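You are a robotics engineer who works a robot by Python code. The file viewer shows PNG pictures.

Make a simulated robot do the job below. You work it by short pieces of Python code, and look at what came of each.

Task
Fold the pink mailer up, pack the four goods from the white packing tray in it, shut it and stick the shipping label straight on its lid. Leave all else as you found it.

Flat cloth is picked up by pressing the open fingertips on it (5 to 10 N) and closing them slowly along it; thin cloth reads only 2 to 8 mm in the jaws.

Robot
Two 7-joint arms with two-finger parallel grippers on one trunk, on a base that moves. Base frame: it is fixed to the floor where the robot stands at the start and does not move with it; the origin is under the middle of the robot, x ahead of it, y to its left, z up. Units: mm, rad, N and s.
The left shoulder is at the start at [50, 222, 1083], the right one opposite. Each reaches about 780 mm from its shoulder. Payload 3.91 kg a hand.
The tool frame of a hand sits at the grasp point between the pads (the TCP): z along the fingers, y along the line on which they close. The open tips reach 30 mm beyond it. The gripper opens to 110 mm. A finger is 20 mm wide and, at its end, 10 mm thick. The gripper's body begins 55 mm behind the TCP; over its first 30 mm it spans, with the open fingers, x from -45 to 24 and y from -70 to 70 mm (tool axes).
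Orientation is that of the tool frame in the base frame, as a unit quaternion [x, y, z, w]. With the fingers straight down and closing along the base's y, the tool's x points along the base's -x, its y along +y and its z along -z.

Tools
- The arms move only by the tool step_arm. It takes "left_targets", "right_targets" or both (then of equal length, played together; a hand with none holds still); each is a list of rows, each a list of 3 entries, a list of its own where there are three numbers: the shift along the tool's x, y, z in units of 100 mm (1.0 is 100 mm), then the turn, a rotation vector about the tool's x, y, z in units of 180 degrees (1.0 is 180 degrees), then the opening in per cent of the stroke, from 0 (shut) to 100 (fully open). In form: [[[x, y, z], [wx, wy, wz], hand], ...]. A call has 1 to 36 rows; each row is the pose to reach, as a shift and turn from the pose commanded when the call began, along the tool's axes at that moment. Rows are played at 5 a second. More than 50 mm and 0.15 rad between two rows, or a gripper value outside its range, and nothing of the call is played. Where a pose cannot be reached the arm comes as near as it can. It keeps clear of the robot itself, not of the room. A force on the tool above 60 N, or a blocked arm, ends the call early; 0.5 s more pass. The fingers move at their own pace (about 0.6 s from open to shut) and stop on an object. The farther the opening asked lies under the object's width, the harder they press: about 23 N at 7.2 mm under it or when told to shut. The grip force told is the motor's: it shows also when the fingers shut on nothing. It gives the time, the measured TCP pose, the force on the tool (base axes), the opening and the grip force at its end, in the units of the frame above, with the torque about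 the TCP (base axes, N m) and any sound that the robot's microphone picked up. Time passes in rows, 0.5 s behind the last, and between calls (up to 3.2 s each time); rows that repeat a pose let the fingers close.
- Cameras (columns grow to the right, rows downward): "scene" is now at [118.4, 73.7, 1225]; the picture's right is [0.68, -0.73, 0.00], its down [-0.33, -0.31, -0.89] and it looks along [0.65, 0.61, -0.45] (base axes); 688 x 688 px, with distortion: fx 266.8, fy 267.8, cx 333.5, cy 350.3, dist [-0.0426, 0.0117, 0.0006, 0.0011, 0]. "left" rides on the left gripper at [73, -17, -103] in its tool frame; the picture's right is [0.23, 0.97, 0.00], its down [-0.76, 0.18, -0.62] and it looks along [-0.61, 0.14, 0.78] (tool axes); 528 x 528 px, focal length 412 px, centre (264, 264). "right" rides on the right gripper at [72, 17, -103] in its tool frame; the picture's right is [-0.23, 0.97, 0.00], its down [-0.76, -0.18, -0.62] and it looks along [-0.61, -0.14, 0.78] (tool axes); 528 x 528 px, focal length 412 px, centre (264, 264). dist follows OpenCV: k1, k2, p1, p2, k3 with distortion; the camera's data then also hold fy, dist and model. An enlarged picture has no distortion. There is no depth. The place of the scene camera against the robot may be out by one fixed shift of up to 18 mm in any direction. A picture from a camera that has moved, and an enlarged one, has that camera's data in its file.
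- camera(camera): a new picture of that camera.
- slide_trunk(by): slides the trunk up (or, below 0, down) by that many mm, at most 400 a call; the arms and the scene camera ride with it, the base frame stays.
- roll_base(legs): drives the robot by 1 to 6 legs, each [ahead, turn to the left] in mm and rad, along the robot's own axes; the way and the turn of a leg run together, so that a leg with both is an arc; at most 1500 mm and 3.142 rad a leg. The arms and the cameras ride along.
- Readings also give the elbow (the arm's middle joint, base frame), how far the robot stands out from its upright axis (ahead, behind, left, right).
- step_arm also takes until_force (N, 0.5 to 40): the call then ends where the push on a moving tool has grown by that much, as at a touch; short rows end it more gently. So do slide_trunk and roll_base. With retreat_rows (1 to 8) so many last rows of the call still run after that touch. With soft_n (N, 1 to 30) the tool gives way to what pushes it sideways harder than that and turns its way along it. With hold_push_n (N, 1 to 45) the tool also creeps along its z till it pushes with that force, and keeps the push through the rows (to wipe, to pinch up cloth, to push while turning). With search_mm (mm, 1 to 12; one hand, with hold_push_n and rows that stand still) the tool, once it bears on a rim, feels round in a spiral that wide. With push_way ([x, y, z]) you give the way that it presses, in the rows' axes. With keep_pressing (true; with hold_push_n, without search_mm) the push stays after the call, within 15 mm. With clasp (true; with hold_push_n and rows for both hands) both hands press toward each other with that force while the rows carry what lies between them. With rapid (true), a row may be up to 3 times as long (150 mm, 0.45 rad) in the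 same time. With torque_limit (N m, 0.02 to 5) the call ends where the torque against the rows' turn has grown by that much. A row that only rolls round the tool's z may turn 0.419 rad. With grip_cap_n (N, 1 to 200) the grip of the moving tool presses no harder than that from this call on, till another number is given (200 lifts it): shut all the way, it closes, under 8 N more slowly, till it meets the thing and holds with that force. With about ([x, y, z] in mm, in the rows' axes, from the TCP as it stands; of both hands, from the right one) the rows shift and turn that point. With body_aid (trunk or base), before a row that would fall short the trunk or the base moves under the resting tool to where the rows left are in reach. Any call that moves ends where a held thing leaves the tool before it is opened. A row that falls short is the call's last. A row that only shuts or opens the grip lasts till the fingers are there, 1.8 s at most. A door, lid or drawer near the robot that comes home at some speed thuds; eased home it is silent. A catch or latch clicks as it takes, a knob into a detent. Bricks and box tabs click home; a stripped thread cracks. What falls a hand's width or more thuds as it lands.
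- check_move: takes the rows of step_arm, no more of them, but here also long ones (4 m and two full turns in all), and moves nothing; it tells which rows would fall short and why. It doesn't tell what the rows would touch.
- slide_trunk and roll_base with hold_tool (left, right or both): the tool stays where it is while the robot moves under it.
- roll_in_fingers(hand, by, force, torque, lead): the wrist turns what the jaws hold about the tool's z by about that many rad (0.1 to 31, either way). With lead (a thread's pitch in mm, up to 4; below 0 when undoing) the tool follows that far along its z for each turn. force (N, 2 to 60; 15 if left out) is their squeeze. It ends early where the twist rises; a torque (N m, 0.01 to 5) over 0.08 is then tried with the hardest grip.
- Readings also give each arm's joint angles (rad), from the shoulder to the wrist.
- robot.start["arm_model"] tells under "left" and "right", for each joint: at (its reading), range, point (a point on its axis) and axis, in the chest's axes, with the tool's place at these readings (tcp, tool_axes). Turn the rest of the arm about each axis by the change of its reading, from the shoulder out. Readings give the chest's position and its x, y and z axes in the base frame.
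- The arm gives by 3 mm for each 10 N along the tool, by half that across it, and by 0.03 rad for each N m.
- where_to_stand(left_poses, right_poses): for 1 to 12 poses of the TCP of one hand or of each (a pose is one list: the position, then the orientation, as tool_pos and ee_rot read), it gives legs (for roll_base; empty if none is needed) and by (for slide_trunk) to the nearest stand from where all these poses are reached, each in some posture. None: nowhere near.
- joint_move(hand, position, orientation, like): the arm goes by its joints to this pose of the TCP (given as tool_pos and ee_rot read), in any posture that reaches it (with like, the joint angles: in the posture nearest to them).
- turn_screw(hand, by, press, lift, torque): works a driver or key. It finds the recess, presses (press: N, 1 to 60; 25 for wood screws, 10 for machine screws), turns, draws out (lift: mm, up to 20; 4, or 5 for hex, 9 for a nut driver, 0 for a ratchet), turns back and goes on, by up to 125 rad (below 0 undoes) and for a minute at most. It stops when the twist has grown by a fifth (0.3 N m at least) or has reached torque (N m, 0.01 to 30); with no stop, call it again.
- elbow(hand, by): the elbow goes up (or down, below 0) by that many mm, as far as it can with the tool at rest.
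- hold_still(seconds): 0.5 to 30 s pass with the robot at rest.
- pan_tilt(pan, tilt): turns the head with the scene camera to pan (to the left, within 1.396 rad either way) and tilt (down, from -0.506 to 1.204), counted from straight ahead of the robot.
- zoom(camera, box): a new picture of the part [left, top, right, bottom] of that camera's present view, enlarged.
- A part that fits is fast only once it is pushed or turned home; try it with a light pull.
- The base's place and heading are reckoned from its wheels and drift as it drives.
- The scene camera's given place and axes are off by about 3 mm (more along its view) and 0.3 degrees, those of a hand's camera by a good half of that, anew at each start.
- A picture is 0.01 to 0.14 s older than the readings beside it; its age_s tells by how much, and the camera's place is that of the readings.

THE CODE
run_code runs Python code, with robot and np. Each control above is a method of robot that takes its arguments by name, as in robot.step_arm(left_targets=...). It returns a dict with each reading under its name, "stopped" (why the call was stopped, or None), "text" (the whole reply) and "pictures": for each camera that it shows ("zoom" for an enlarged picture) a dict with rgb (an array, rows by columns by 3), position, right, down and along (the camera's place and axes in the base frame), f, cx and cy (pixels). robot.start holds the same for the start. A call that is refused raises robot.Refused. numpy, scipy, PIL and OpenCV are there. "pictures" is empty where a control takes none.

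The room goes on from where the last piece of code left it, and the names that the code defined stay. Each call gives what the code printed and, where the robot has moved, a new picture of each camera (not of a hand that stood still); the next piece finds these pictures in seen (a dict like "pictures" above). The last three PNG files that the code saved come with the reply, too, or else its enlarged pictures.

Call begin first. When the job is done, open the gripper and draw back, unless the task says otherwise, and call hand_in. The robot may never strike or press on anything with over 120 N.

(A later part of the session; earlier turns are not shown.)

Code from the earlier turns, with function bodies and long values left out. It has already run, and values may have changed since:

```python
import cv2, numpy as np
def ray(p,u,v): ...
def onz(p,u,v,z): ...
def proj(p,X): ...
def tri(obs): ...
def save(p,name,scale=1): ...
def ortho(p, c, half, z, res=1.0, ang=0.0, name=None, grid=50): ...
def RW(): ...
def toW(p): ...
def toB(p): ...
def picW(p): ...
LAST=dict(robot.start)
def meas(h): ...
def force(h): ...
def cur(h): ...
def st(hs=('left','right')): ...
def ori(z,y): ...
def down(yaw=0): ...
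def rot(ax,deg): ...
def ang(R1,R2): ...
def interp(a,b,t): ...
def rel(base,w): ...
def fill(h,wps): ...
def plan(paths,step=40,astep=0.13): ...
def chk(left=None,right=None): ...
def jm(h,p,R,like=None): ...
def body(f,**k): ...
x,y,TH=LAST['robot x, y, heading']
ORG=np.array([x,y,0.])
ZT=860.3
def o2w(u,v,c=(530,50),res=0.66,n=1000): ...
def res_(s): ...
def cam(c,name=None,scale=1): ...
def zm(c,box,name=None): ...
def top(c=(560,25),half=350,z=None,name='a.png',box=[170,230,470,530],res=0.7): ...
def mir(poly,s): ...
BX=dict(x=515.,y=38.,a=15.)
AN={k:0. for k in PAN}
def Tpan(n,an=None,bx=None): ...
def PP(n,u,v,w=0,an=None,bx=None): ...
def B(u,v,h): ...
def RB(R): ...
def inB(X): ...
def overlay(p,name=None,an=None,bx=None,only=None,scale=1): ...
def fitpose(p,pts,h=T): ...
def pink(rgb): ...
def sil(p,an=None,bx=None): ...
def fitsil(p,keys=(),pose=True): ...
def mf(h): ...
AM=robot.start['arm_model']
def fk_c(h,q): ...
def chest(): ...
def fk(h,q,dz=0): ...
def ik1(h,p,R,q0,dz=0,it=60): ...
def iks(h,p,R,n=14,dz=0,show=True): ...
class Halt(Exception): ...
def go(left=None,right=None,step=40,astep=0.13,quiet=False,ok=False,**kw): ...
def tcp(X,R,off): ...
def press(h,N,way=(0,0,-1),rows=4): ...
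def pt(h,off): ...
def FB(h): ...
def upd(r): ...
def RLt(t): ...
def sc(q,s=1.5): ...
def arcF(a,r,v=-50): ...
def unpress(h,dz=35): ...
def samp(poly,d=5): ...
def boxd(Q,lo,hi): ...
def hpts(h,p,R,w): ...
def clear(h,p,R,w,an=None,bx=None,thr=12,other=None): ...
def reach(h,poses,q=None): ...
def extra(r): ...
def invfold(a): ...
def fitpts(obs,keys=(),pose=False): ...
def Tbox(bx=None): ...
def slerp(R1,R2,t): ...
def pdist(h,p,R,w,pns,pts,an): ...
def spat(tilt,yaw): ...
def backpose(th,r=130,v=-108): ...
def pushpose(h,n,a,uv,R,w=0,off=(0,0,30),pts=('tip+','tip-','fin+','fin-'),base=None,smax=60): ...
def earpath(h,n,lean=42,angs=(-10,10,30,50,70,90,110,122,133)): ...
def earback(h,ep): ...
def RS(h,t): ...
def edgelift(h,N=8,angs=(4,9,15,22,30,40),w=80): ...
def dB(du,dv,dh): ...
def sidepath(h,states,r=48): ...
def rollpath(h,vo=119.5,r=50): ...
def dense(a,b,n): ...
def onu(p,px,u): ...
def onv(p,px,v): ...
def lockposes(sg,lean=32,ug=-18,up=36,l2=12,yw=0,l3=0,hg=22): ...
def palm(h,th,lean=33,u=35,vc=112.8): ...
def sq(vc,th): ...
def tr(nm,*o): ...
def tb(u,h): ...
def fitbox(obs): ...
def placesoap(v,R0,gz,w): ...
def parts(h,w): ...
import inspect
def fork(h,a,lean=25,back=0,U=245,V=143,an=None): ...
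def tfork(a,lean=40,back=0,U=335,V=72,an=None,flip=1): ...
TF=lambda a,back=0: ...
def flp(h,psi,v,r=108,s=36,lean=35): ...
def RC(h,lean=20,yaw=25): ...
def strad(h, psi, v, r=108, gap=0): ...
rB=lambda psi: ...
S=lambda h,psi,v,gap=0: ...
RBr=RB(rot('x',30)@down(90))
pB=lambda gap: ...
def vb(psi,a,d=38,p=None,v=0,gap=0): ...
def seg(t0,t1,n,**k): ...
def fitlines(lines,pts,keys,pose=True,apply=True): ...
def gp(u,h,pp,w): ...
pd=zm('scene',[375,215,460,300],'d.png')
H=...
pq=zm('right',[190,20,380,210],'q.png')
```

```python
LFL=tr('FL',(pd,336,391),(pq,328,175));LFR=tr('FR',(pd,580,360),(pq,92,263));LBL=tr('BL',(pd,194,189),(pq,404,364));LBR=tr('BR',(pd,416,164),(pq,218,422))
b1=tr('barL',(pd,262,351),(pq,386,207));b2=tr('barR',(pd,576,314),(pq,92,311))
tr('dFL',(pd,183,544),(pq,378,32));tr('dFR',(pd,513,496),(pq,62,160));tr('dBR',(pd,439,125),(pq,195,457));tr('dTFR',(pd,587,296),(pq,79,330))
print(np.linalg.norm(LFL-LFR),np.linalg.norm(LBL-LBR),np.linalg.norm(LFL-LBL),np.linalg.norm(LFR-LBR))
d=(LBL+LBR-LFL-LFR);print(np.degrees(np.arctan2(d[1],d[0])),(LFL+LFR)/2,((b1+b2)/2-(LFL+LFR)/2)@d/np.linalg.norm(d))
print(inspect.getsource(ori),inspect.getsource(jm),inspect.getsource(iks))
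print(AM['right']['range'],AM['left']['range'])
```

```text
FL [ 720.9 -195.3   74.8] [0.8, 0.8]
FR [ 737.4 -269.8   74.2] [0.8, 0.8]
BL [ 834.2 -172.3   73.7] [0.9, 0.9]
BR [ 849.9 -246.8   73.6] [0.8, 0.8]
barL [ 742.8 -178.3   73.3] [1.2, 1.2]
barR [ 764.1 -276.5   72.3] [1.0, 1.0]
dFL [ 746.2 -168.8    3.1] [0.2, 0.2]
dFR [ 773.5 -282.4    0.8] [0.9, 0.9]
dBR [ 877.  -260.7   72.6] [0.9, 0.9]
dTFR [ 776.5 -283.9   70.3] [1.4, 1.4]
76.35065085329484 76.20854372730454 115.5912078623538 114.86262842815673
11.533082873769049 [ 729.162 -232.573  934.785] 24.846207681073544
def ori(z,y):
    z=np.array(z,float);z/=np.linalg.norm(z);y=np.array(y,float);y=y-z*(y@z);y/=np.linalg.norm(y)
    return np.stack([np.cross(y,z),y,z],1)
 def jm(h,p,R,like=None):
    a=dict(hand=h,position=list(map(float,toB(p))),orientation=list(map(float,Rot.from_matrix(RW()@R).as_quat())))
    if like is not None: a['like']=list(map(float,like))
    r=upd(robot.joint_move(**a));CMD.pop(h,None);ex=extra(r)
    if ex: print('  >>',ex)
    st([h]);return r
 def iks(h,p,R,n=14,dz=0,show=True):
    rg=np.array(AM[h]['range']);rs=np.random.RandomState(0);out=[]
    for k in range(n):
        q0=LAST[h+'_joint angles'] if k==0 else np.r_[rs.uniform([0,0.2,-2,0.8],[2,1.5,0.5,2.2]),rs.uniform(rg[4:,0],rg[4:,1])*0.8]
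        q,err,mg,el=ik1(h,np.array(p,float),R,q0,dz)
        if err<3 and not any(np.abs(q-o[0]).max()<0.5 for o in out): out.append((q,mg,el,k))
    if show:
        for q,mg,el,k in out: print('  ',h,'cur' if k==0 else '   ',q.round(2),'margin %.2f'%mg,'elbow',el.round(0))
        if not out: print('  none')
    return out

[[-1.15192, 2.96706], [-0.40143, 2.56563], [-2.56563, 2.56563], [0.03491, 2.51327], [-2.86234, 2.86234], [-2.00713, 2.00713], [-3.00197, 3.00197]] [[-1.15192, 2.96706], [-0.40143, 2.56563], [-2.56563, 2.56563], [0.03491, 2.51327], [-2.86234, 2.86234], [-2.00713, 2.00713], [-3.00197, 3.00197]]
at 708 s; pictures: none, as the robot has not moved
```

```python
LH=11.7;LC=np.array([729.2,-232.6,ZT+74.2])
def RP(head,tilt,s):
    z=rot('z',head)@np.array([np.cos(np.radians(tilt)),0,-np.sin(np.radians(tilt))]);return ori(z,[0,0,s])
for s in (1,-1):
    R=RP(LH,4,s);p=tcp(LC,R,(0,0,12));print(s,'camera side',R[:,0].round(2));iks('right',p,R,n=20)
    print(' pre');iks('right',p-70*R[:,2]+[0,0,20],R,n=10)
    print(' box (base 240 back)');R=RP(1.5,8,s);iks('right',B(-70,-20,92)+[240,0,0],R,n=14)
print(LAST['right_joint angles'],LAST['stands out'])
```

```text
1 camera side [-0.2   0.98  0.  ]
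   right cur [ 0.46  0.39 -0.36  1.29  0.44 -0.12  1.63] margin 0.79 elbow [ 248. -325.  950.]
   right     [ 0.43  0.28 -0.19  1.29 -2.27  0.2  -2.1 ] margin 0.59 elbow [ 244. -296.  938.]
   right     [ 0.83  0.71 -1.2   1.29  2.13  0.39  0.59] margin 0.74 elbow [ 288. -399. 1037.]
   right     [ 1.11  0.74 -1.67  1.29 -0.96 -0.57 -2.29] margin 0.71 elbow [ 315. -405. 1086.]
   right     [ 0.42  0.24 -0.14  1.29  0.93 -0.23  0.93] margin 0.64 elbow [ 244. -287.  935.]
 pre
   right cur [ 0.22  0.45 -0.21  1.67  0.38 -0.28  1.68] margin 0.85 elbow [ 184. -345.  932.]
   right     [ 0.19  0.23  0.01  1.67 -2.4   0.41 -2.06] margin 0.46 elbow [ 182. -286.  910.]
   right     [ 0.73  0.94 -1.17  1.67  2.32  0.51  0.4 ] margin 0.54 elbow [ 239. -449. 1055.]
   right     [ 1.16  0.97 -1.76  1.67 -0.85 -0.7  -2.44] margin 0.57 elbow [ 274. -454. 1114.]
   right     [ 0.19  0.24 -0.    1.67  0.73 -0.4   1.11] margin 0.64 elbow [ 182. -289.  911.]
 box (base 240 back)
   right cur [ 0.25 -0.17 -0.64  1.57 -0.99 -0.77  2.53] margin 0.23 elbow [ 195. -157.  913.]
   right     [ 1.69 -0.18 -2.51  1.57 -2.86  1.44  0.95] margin 0.00 elbow [ 397. -154. 1211.]
   right     [ 0.39 -0.01 -0.85  1.57  2.25  0.95 -0.44] margin 0.39 elbow [ 233. -200.  922.]
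   right     [ 1.4   0.09 -2.11  1.57 -0.08 -1.48 -2.6 ] margin 0.40 elbow [ 399. -229. 1131.]
-1 camera side [ 0.2  -0.98 -0.  ]
   right cur [ 0.87  0.72 -1.26  1.29 -1.01 -0.42  0.63] margin 1.12 elbow [ 291. -401. 1043.]
   right     [ 0.52  0.49 -0.54  1.29 -0.39 -0.12 -0.53] margin 0.89 elbow [ 254. -350.  967.]
   right     [ 0.52  0.5  -0.56  1.29  2.68  0.13  2.7 ] margin 0.18 elbow [ 255. -352.  969.]
   right     [ 1.43 -0.4   2.24  1.29  0.19 -1.18  2.37] margin 0.00 elbow [ 383. -117. 1140.]
   right     [ 0.46  0.39 -0.36  1.29  0.44 -0.12 -1.51] margin 0.79 elbow [ 248. -325.  950.]
   right     [ 0.6   0.59 -0.75  1.29 -0.86 -0.2   0.12] margin 0.99 elbow [ 264. -372.  989.]
 pre
   right cur [ 0.82  0.96 -1.3   1.67 -0.84 -0.55  0.48] margin 0.85 elbow [ 246. -452. 1069.]
   right     [ 0.32  0.69 -0.5   1.67 -0.35 -0.27 -0.47] margin 0.85 elbow [ 198. -400.  972.]
   right     [ 0.33  0.7  -0.52  1.67  2.77  0.28  2.71] margin 0.10 elbow [ 198. -402.  974.]
   right     [ 1.64 -0.39  2.47  1.67  0.06 -1.45  2.27] margin 0.01 elbow [ 388. -118. 1194.]
   right     [ 0.21  0.44 -0.19  1.67  0.42 -0.28 -1.51] margin 0.84 elbow [ 183. -341.  930.]
 box (base 240 back)
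   right cur [ 0.82  0.2  -1.39  1.57 -0.59 -1.28 -0.04] margin 0.60 elbow [ 326. -258.  992.]
   right     [ 0.22 -0.21 -0.6   1.57  2.13  0.73  2.49] margin 0.19 elbow [ 187. -146.  913.]
   right     [ 1.7  -0.18 -2.51  1.57 -2.86  1.44 -2.19] margin 0.00 elbow [ 397. -154. 1211.]
[1.546, 0.988, -1.239, 1.986, 1.185, -1.497, 0.927] [528.0, 293.0, 565.0, 528.0]
at 708 s; pictures: none, as the robot has not moved
```

```python
RLb=RP(LH,4,-1)
LP=lambda ins,dz=0:tcp(LC+[0,0,dz],RLb,(0,0,30-ins))
print(clear('right',LP(18),RLb,24,thr=20))
go(right=[([600,-250,ZT+230],RP(8,40,-1),24),([630,-252,ZT+170],RP(LH,12,-1),24)],step=25,astep=0.12)
print(LAST['right_joint angles'])
go(right=[(LP(-50,30),RLb,24),(LP(-40,6),RLb,24)],step=10,until_force=5)
print(LAST['right_joint angles'])
pr=cam('right','r.png');pd=zm('scene',[375,215,525,365],'d.png')
```

```text
[(-6.8, 'tip+', 'label'), (-3.8, 'fin+', 'label'), (-3.0, 'tip+', 'disp'), (9.0, 'body', 'table'), (9.9, 'tip-', 'disp'), (9.9, 'tip-', 'label'), (11.7, 'fin-', 'label'), (16.1, 'body2', 'table'), (21.2, 'fin+', 'disp'), (22.8, 'fin-', 'disp')]
right p [ 629.1 -252.4 1030.2] z [ 0.96  0.2  -0.21] y [-0.2  -0.04 -0.98] F [ 0.6 -0.2  0. ] w 24.2 gf 0.1 elb [ 238. -478. 1125.]
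[1.117, 1.134, -1.421, 1.93, -0.159, -0.593, 0.002]
right p [ 659.5 -246.3  946.7] z [ 0.98  0.21 -0.07] y [-0.06 -0.01 -1.  ] F [-0.2 -0.2  0.7] w 24.2 gf 0.1 elb [ 245. -440. 1048.]
[0.756, 0.906, -1.204, 1.597, -0.885, -0.506, 0.471]
at 717 s; pictures: scene, right, r.png, d.png
```

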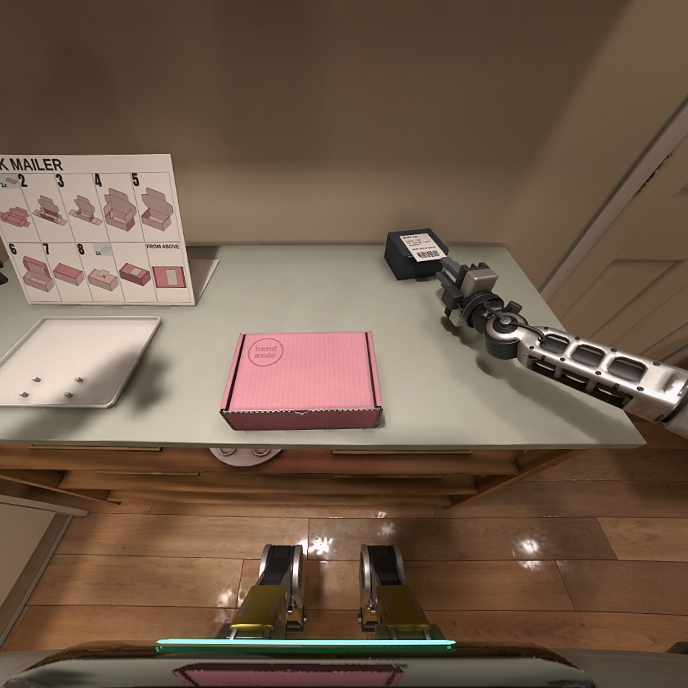

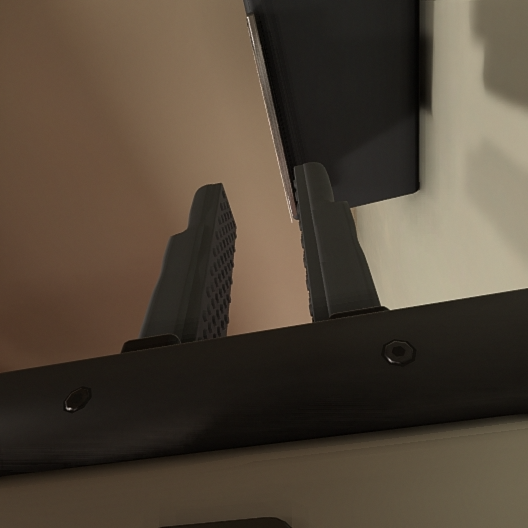

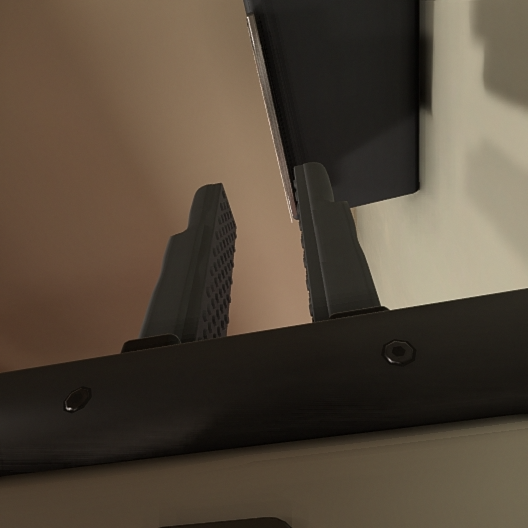

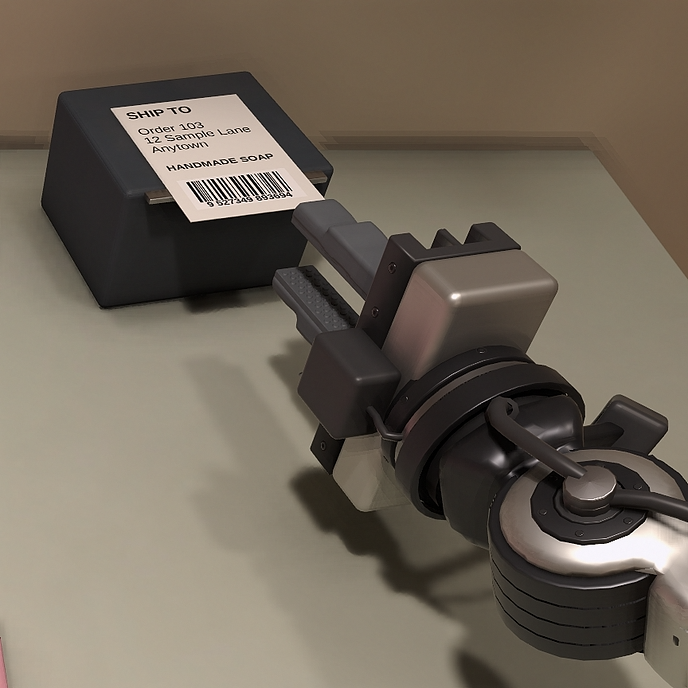

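```python
print(pr['position']-[0,0,ZT]);print(proj(pr,np.array([LFL,LFR,LBL,LBR,b1,b2])))
pq=zm('right',[160,0,400,240],'q.png');print(proj(pq,np.array([LFL,LFR,LBL,LBR,b1,b2])))
for X,px in ((LFL,(247,15)),(LFR,(291,222))):
    o,d=ray(pr,*px);t=(X-o)@d;print((o+t*d-X).round(1))
print(pt('right',(0,0,30))-[0,0,ZT])
```

```text
[ 573.152 -339.187   75.7  ]
[[293.789 219.714]
 [258.65   54.525]
 [275.48  134.17 ]
 [249.096  14.07 ]
 [294.927 213.812]
 [253.025  10.234]]
[[294.338 483.367]
 [217.029 119.934]
 [254.056 295.162]
 [196.009  30.93 ]
 [296.842 470.381]
 [204.654  22.49 ]]
[ 28.4 -85.    0.5]
[-45.9  46.8   2. ]
[ 688.762 -240.101   84.427]
at 717 s; pictures: q.png
```

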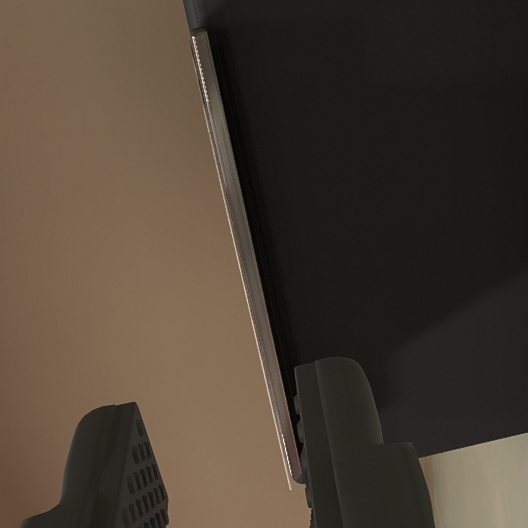

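```python
go(right=[(LP(-12,1),RLb,24)],step=5,until_force=3)
if LAST['stopped']: raise Halt('touch')
go(right=[(LP(17,1),RLb,24)],step=3,until_force=2)
print(pt('right',(0,0,30))-[0,0,ZT])
pq=zm('right',[170,60,370,260],'q.png');pd=zm('scene',[380,220,480,320],'d.png')
```

```text
right p [ 687.2 -240.8  940.6] z [ 0.98  0.2  -0.07] y [-0.06 -0.02 -1.  ] F [-0.2  0.2 -0.8] w 24.2 gf 0.0 elb [ 266. -423. 1035.]
right p [ 716.3 -235.1  937.3] z [ 0.98  0.2  -0.07] y [-0.06 -0.02 -1.  ] F [ 0.4 -0.5  0.6] w 24.2 gf 0.1 elb [ 284. -401. 1033.]
[ 745.652 -229.003   75.046]
at 721 s; pictures: scene, right, q.png, d.png
```

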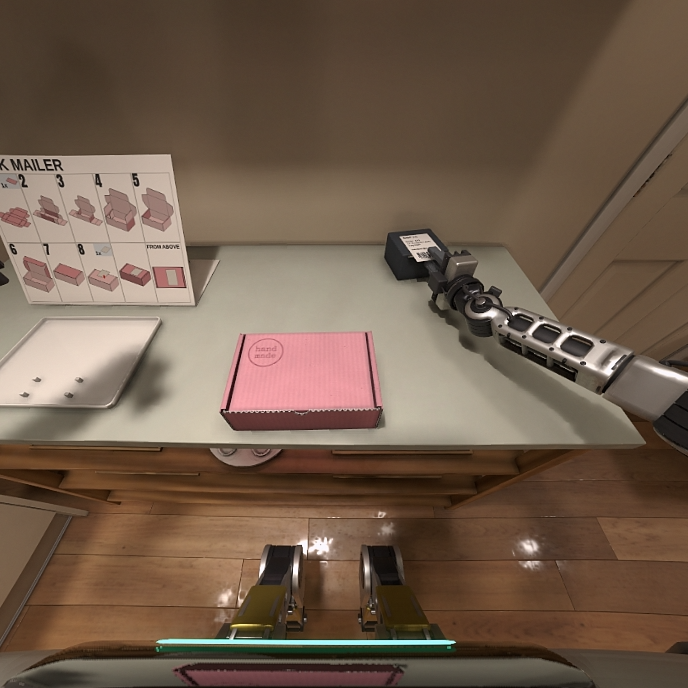

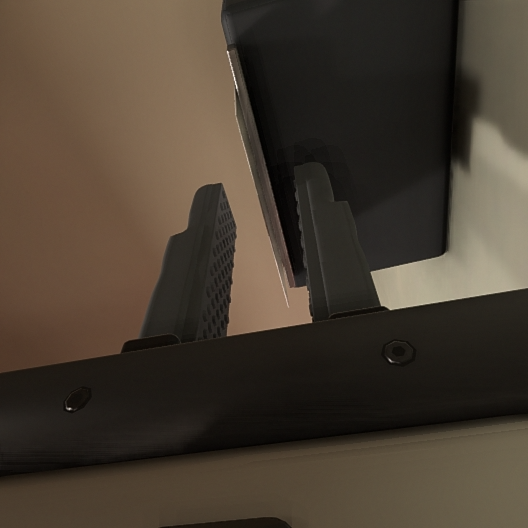

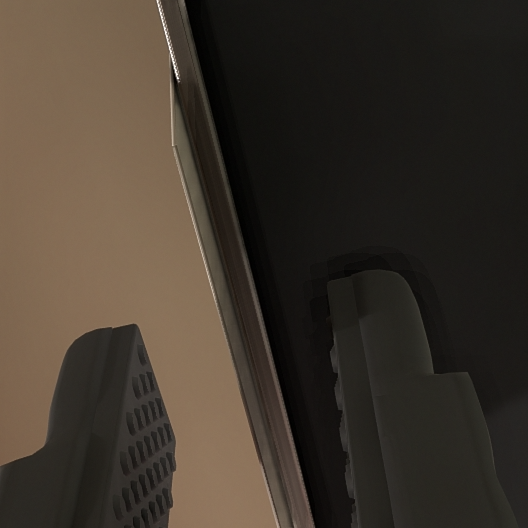

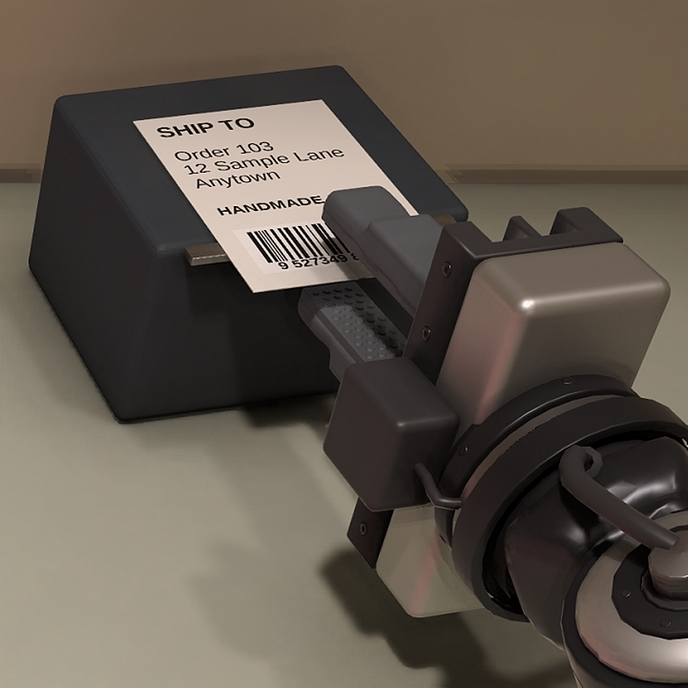

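```python
p0,R=cur('right')
go(right=[(p0,R,w_) for w_ in (16,10,5,0,0,0,0)],ok=True,grip_cap_n=200)
hd=rot('z',LH)@np.array([1.,0,0])
for k in (1,2,3,4):
    go(right=[(p0-hd*2.5*k+[0,0,1.5*k],R,0)]*2,ok=True)
    if np.linalg.norm(force('right'))>7: break
pq=zm('right',[120,0,420,300],'q.png');pd=zm('scene',[380,220,480,320],'d.png')
```

```text
right p [ 716.1 -234.3  938.6] z [ 0.98  0.2  -0.06] y [-0.05 -0.01 -1.  ] F [ 0.8 -0.3  2.6] w 0.1 gf 22.4 elb [ 282. -401. 1037.]
right p [ 713.  -235.2  940.5] z [ 0.98  0.2  -0.06] y [-0.06 -0.01 -1.  ] F [ 0.3 -0.3  1.4] w 0.1 gf 22.0 elb [ 284. -403. 1037.]
right p [ 712.6 -236.1  941.2] z [ 0.98  0.21 -0.06] y [-0.06 -0.01 -1.  ] F [ 0.5 -0.1  2.4] w 0.1 gf 22.6 elb [ 282. -407. 1036.]
right p [ 708.5 -237.8  942. ] z [ 0.98  0.2  -0.06] y [-0.06 -0.01 -1.  ] F [0.4 0.1 0.6] w 0.1 gf 21.5 elb [ 282. -409. 1038.]
right p [ 704.8 -236.8  942.5] z [ 0.98  0.2  -0.06] y [-0.06 -0.01 -1.  ] F [ 0.3 -0.8 -0.3] w 0.1 gf 21.2 elb [ 280. -412. 1040.]
at 724 s; pictures: scene, right, q.png, d.png
```

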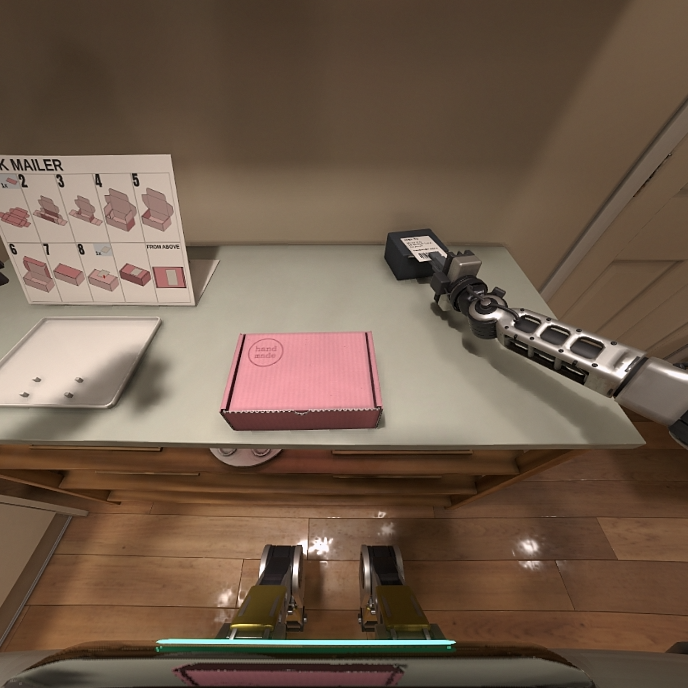

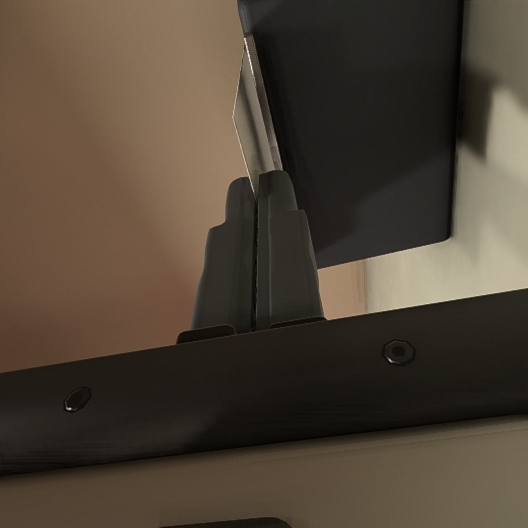

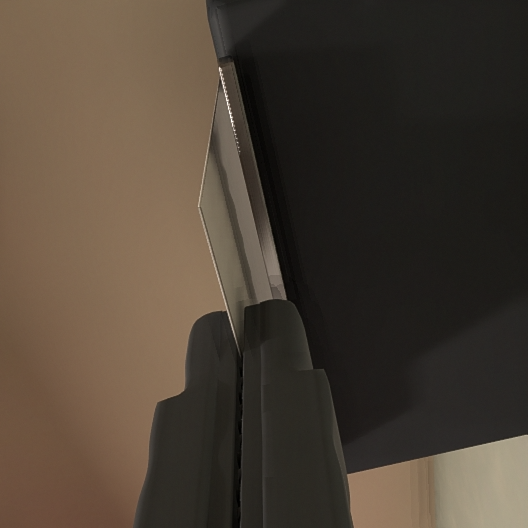

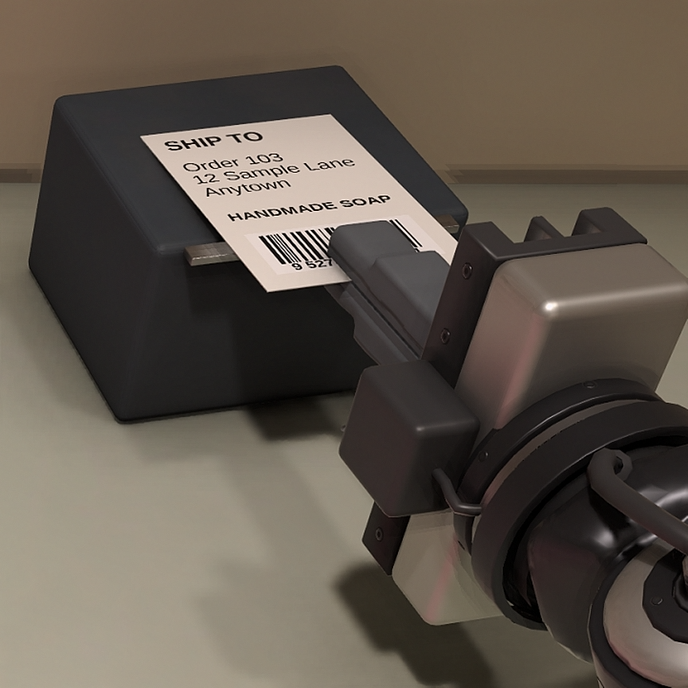

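```python
go(right=[(p0-hd*15+[0,0,20],R,0),(p0-hd*40+[0,0,60],R,0),(p0-hd*110+[0,0,110],R,0)],step=8,ok=True)
pr=cam('right','r.png');ps=cam('scene')
c=proj(ps,pt('right',(0,0,70)))[0];pd=zm('scene',[c[0]-55,c[1]-55,c[0]+55,c[1]+55],'d.png')
```

```text
right p [ 606.9 -257.5 1046.5] z [ 0.98  0.2  -0.07] y [-0.06 -0.01 -1.  ] F [-0.5  0.9  0. ] w 0.1 gf 22.2 elb [ 213. -489. 1115.]
at 729 s; pictures: scene, right, r.png, d.png
```

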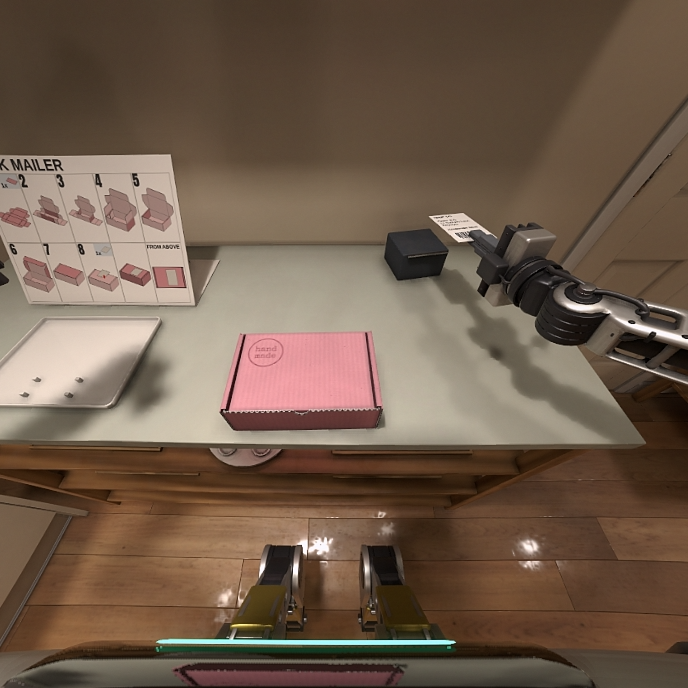

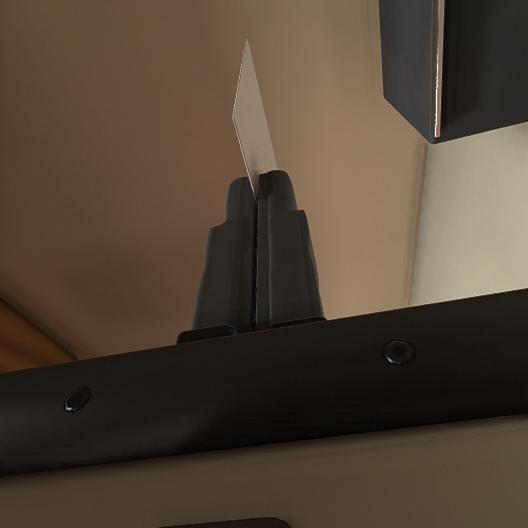

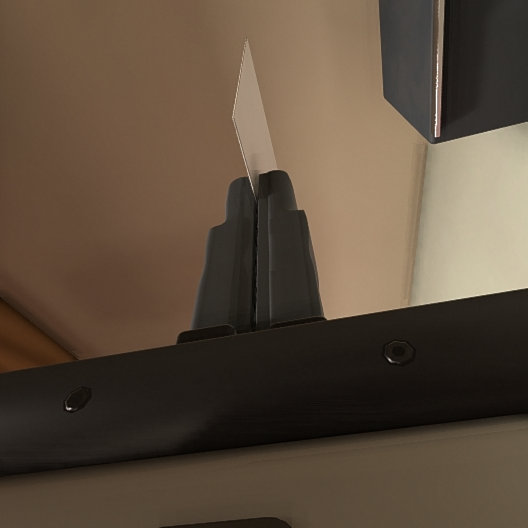

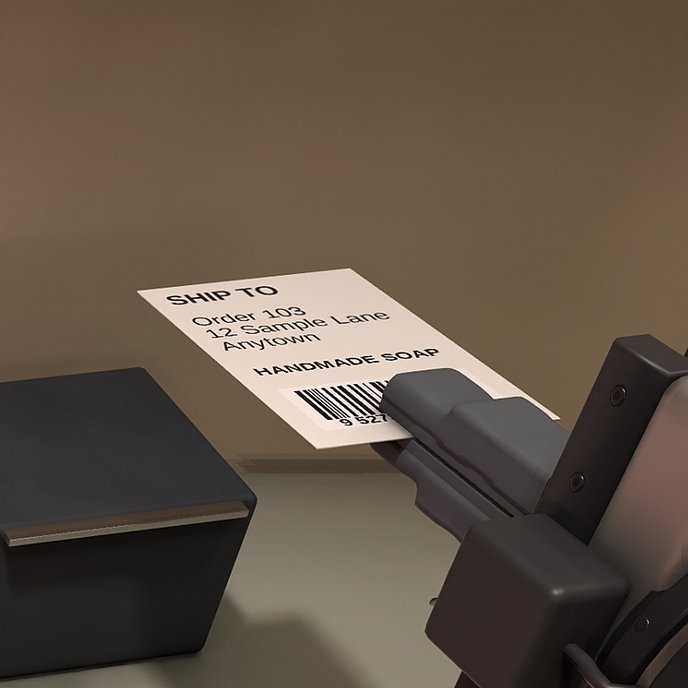

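```python
p,R=meas('right')
def onplane(pic,px,p0,n):
    o,d=ray(pic,*px);return o+d*((p0-o)@n)/(d@n)
for nm,px in (('FL',(317,448)),('FR',(559,418)),('BL',(137,291)),('BR',(350,268))):
    print(nm,(R.T@(onplane(pd,px,p,R[:,1])-p)).round(1))
for nm,a,b in (('FR',(559,418),(232,117)),('BR',(350,268),(247,40))):
    X,e=tri([(pd,*a),(pr,*b)]);print(nm,(R.T@(X-p)).round(1),e)
print(LAST['robot x, y, heading'],TH,ORG,toW([0,0,0]),toW([*LAST['robot x, y, heading'][:2],0]),LAST['stands out'])
print(reach('left',[([330,480,1180],down(-100)),([280,520,1180],down(-160))]))
```

```text
FL [-39.2  -0.   12.6]
FR [36.5 -0.  13.7]
BL [-40.1   0.  125.5]
BR [ 36.2  -0.  126.6]
FR [36.6 -0.6 13.5] [0.6, 0.6]
BR [ 36.   -0.4 126.1] [0.2, 0.2]
[-71.8, 380.1, 0.452] 0.455 [-121.2  355.4    0. ] [ -47.316 -372.505    0.   ] [55.229  0.478  0.   ] [582.0, 293.0, 565.0, 558.0]
    left [ 330  480 1180] err 54.8 mg 0.00 [ 1.48  1.64 -0.82  1.84  1.78 -2.01 -1.47] [ 102.  524. 1201.]
    left [ 280  520 1180] err 0.0 mg 0.16 [ 0.9   2.11 -0.59  1.84  2.   -1.82 -2.85] [   5.  487. 1290.]
[ 0.897  2.111 -0.595  1.837  1.998 -1.825 -2.847]
at 729 s; pictures: none, as the robot has not moved
```

```python
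print(reach('left',[([380,430,1130],down(-100)),([360,480,1130],down(-150))]))
go(left=[([380,430,1130],down(-100),90),([360,480,1130],down(-150),90)],step=30,astep=0.14,ok=True)
pl=cam('left','l.png')
ortho(pl,(-250,100),700,0,2.2,name='o.png',grid=200)
```

```text
left [ 380  430 1130] err 0.0 mg 0.01 [ 1.81  1.53 -1.36  1.93  1.75 -1.99 -1.31] [ 135.  522. 1199.]
    left [ 360  480 1130] err 0.0 mg 0.01 [ 1.47  1.65 -1.03  1.86  1.71 -2.   -2.37] [ 102.  524. 1198.]
[ 1.475  1.647 -1.026  1.857  1.714 -1.998 -2.374]
left p [ 361.1  483.  1129.4] z [-0.   -0.01 -1.  ] y [ 0.5  -0.87  0.01] F [-0.3 -0.1  0.9] w 90.0 gf 0.0 elb [ 104.  524. 1192.]
at 732 s; pictures: scene, left, l.png, o.png
```

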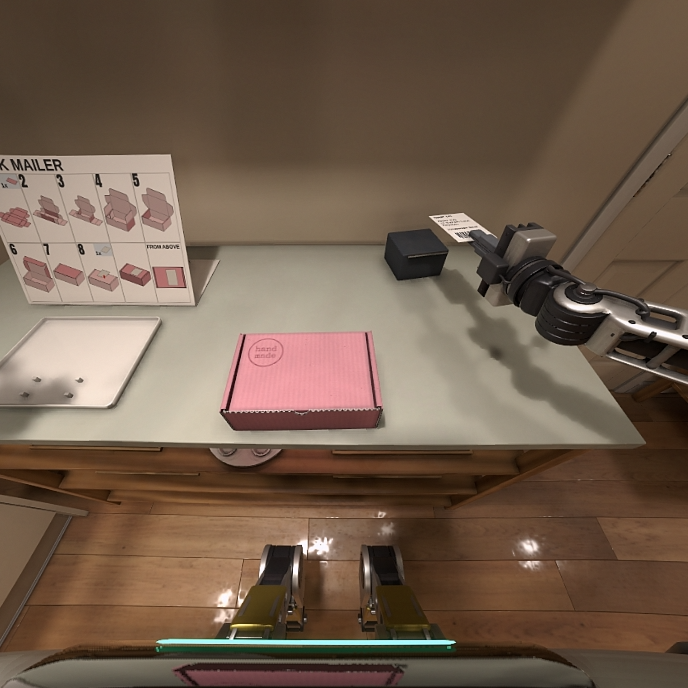

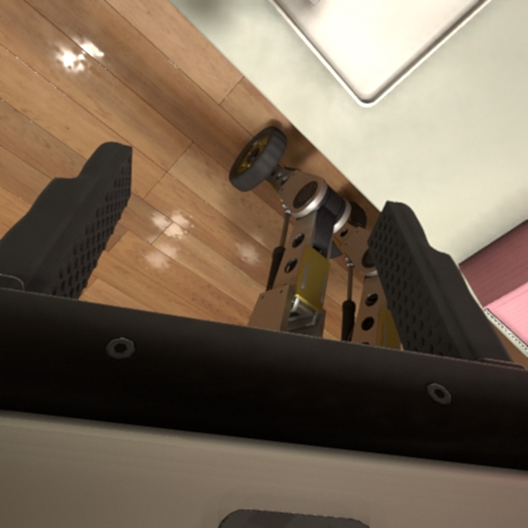

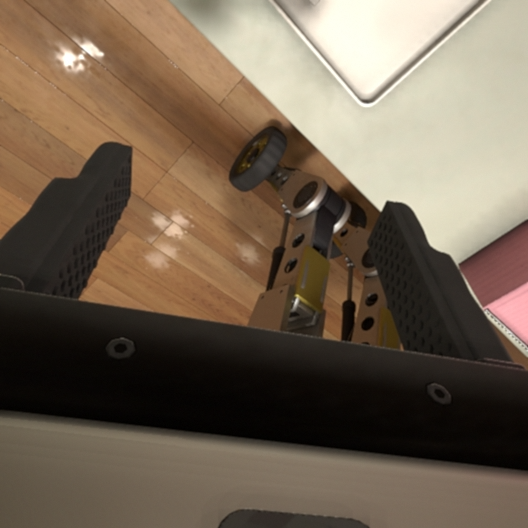

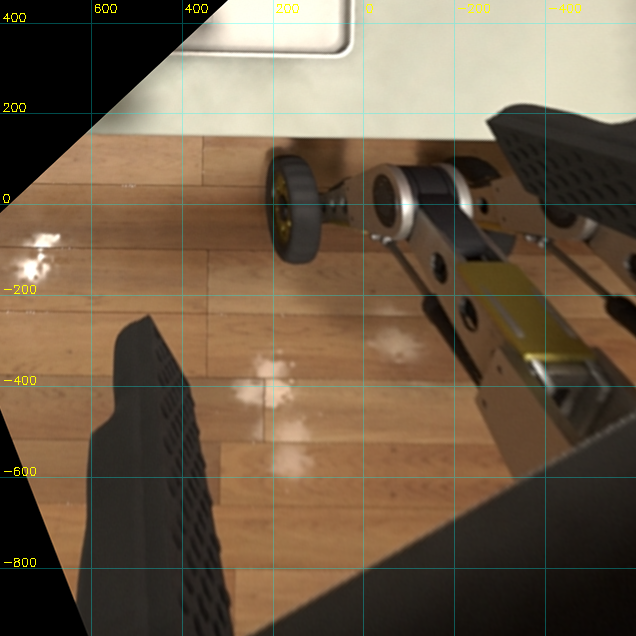

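```python
go(left=[([400,420,1130],down(-90),0),([480,330,1150],down(-30),0)],step=30,astep=0.14,ok=True)
body('roll_base',legs=[[-220,0]]);st()
print(toW([*LAST['robot x, y, heading'][:2],0]),LAST['robot x, y, heading'])
body('pan_tilt',pan=0.0,tilt=0.75)
ps=cam('scene');c=proj(ps,B(0,0,60))[0];pz=zm('scene',[c[0]-80,c[1]-80,c[0]+80,c[1]+80],'z0.png')
AN.update(lid=91,tuck=88,dL=88,dR=88);overlay(pz,'z.png',only=['lid','F','SL','SR','TL','TR'])
```

```text
left p [ 481.6  333.1 1151. ] z [-0.   -0.01 -1.  ] y [ 0.49  0.87 -0.01] F [0.1 0.3 0. ] w 0.1 gf 17.8 elb [ 258.  478. 1234.]
left p [ 255.4  333.5 1150.7] z [-0.   -0.01 -1.  ] y [ 0.49  0.87 -0.01] F [-0.2 -0.2 -0.4] w 0.1 gf 17.7 elb [  30.  480. 1232.]
right p [ 382.4 -256.9 1045.5] z [ 0.98  0.2  -0.07] y [-0.06 -0.02 -1.  ] F [-0.5  0.3  0.2] w 0.1 gf 22.0 elb [ -11. -488. 1115.]
[-168.821    4.22     0.   ] [-274.7, 285.0, 0.458]
at 739 s; pictures: scene, right, left, z0.png, z.png
```

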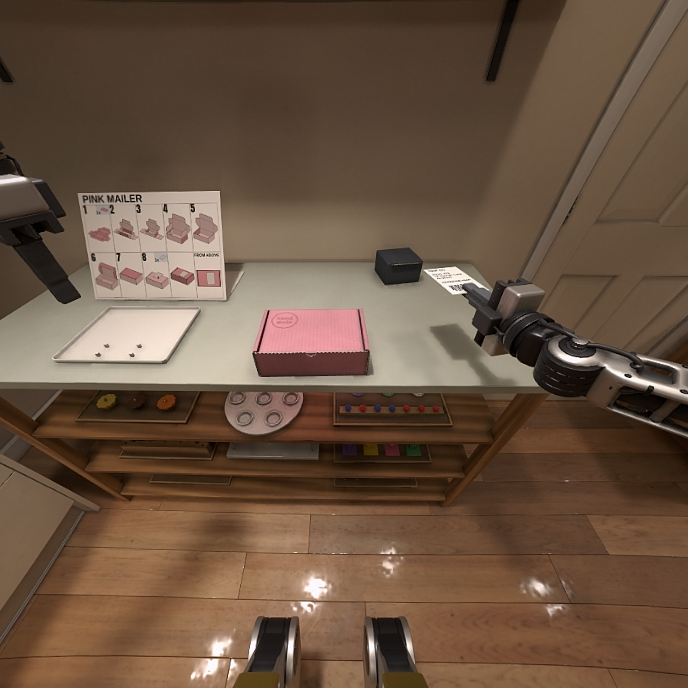

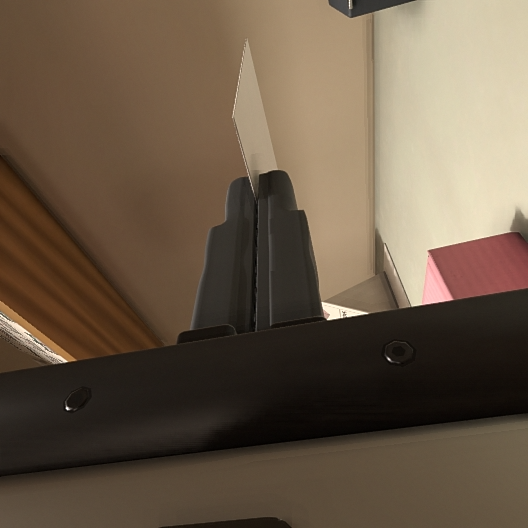

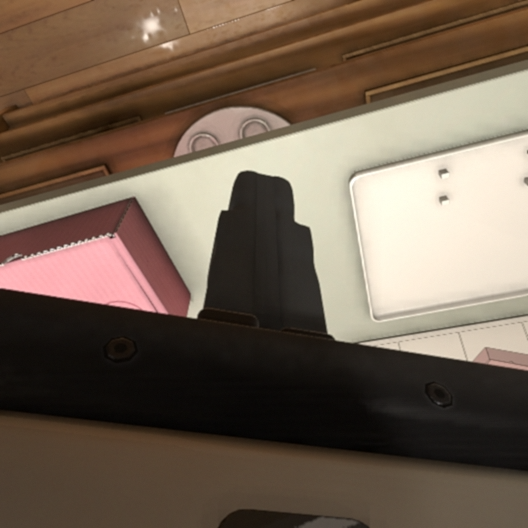

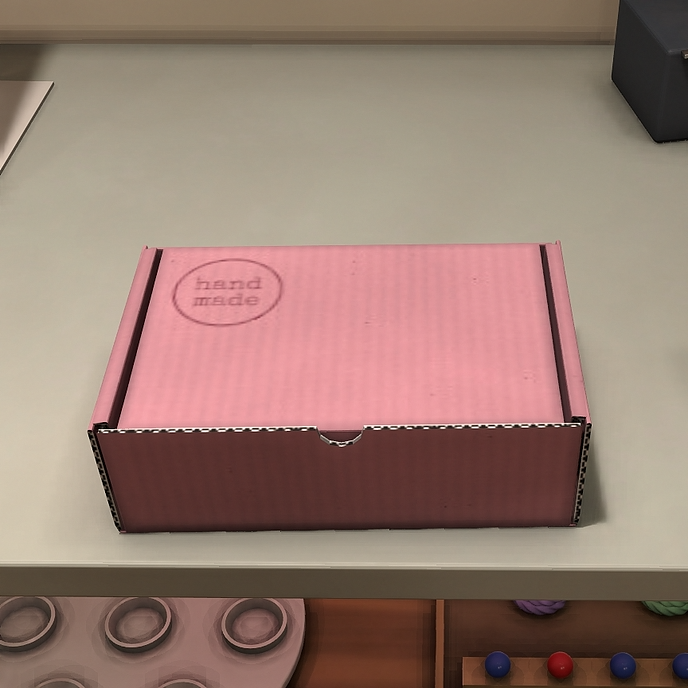

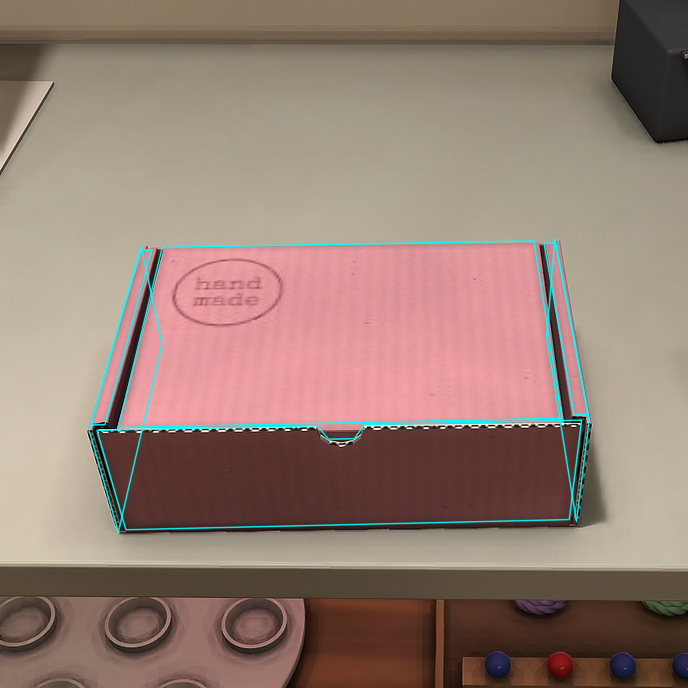

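```python
fitbox([(pz,(-76,119,0),(121,532)),(pz,(-76,-119,0),(578,526)),(pz,(-76,119,73.5),(89,430)),(pz,(-76,-119,73.5),(590,423)),(pz,(73,119,76),(143,249)),(pz,(73,-119,76),(564,245))])
ortho(pz,B(0,0,0)[:2],135,ZT+75,0.4,name='o.png',grid=20)
LOFF=np.array([-1.9,0,127.]);DU,DV,DA=57.5,-20.5,0.
def lab(hh,tilt=9,back=0):
    R=RP(BX['a']+DA-0.4,tilt,-1);return tcp(B(DU,DV,hh),R,LOFF)-back*(rot('z',BX['a'])@np.array([1.,0,0])),R
print(clear('right',*lab(76),5,thr=15))
reach('right',[([380,-150,1050],RP(6,6,-1)),lab(140),lab(76),lab(76,back=50)])
print(robot.check_move(right_targets=[rel(cur('right'),(*w,0)) for w in (lab(150),lab(76),lab(80,back=50))])['text'][:600])
```

```text
{'x': 433.7, 'y': 41.1, 'a': 0.9} [-3.3  1.2  2.8  1.6 -2.3 -0.4  3.5  0.5 -1.8 -4.   1.3 -3.7]
[(4.4, 'fin+', 'F'), (5.5, 'fin+', 'lid'), (6.1, 'tip+', 'lid'), (6.2, 'fin+', 'tuck'), (11.7, 'tip+', 'tuck'), (12.1, 'tip+', 'F')]
    right [ 380 -150 1050] err 0.0 mg 0.45 [ 0.91  0.82 -1.23  2.06 -0.3  -1.06 -0.13] [  58. -425. 1061.]
    right [ 366.   19. 1020.] err 0.0 mg 0.57 [ 0.77  0.16 -1.18  1.76 -0.54 -1.37 -0.34] [  94. -250.  980.]
    right [366.  19. 956.] err 0.0 mg 0.54 [ 0.61  0.14 -1.14  1.64 -0.71 -1.21 -0.26] [  59. -243.  949.]
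    right [316.  18. 956.] err 0.0 mg 0.53 [ 0.43  0.13 -1.09  1.79 -0.84 -1.24 -0.37] [  14. -241.  921.]
every row is in reach
at 739 s; pictures: scene, o.png
```

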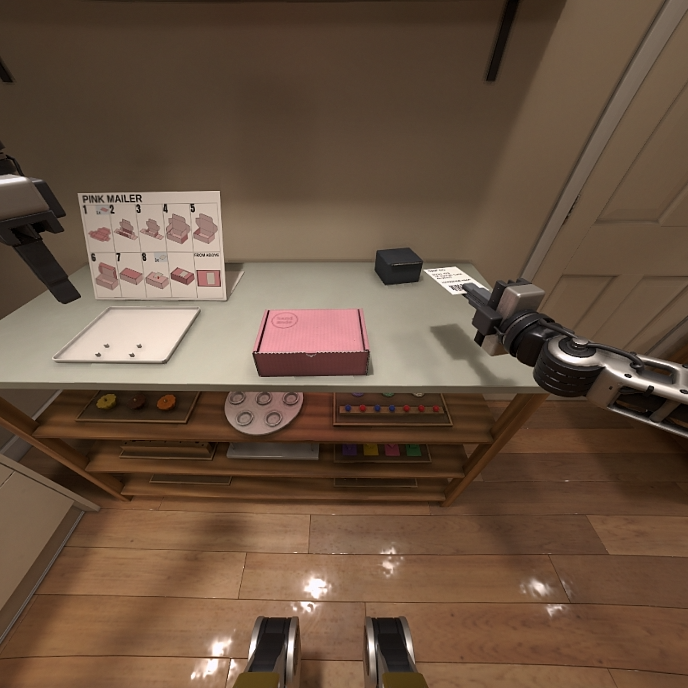

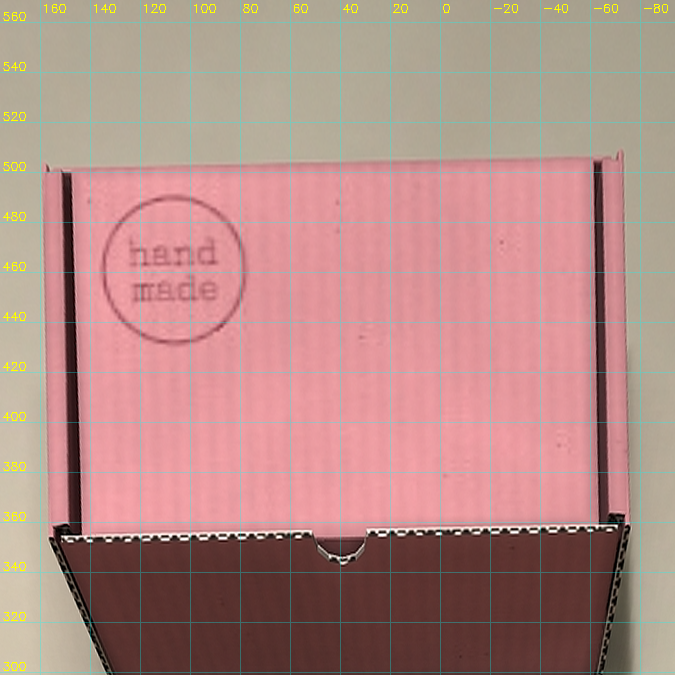

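```python
BX.update(x=432.5,y=41.2,a=1.15)
RV=RB(rot('z',-60)@rot('y',-15)@down(0))
pV=B(10,30,215)
print(reach('left',[(pV,RV)]),clear('left',pV,RV,100,other=(*lab(96),0),thr=25))
go(right=[([380,-150,1050],RP(6,6,-1),0),(*lab(150),0),(*lab(96),0)],step=15,ok=True)
go(left=[([380,250,1120],RV,100),(pV,RV,100)],step=25,ok=True)
pl=cam('left','l.png');ortho(pl,B(0,0,0)[:2],135,ZT+75,0.4,name='o.png',grid=20)
ps=cam('scene');c=proj(ps,B(0,0,60))[0];pz=zm('scene',[c[0]-80,c[1]-80,c[0]+80,c[1]+80],'z0.png')
```

```text
left [ 442.   71. 1075.] err 0.0 mg 0.51 [ 1.64  0.2  -1.42  0.84  1.61 -1.5  -0.39] [ 176.  266. 1212.]
[ 1.642  0.204 -1.422  0.84   1.613 -1.497 -0.388] []
right p [364.7  17.2 977.7] z [ 0.99  0.01 -0.16] y [-0.16 -0.   -0.99] F [-0.1  0.8  0. ] w 0.1 gf 22.0 elb [ 122. -266. 1015.]
left p [ 443.2   69.6 1072.6] z [ 0.13 -0.22 -0.97] y [0.86 0.52 0.  ] F [-0.8 -0.4  0.1] w 100.4 gf 0.2 elb [ 175.  261. 1211.]
at 748 s; pictures: scene, right, left, l.png, o.png, z0.png
```

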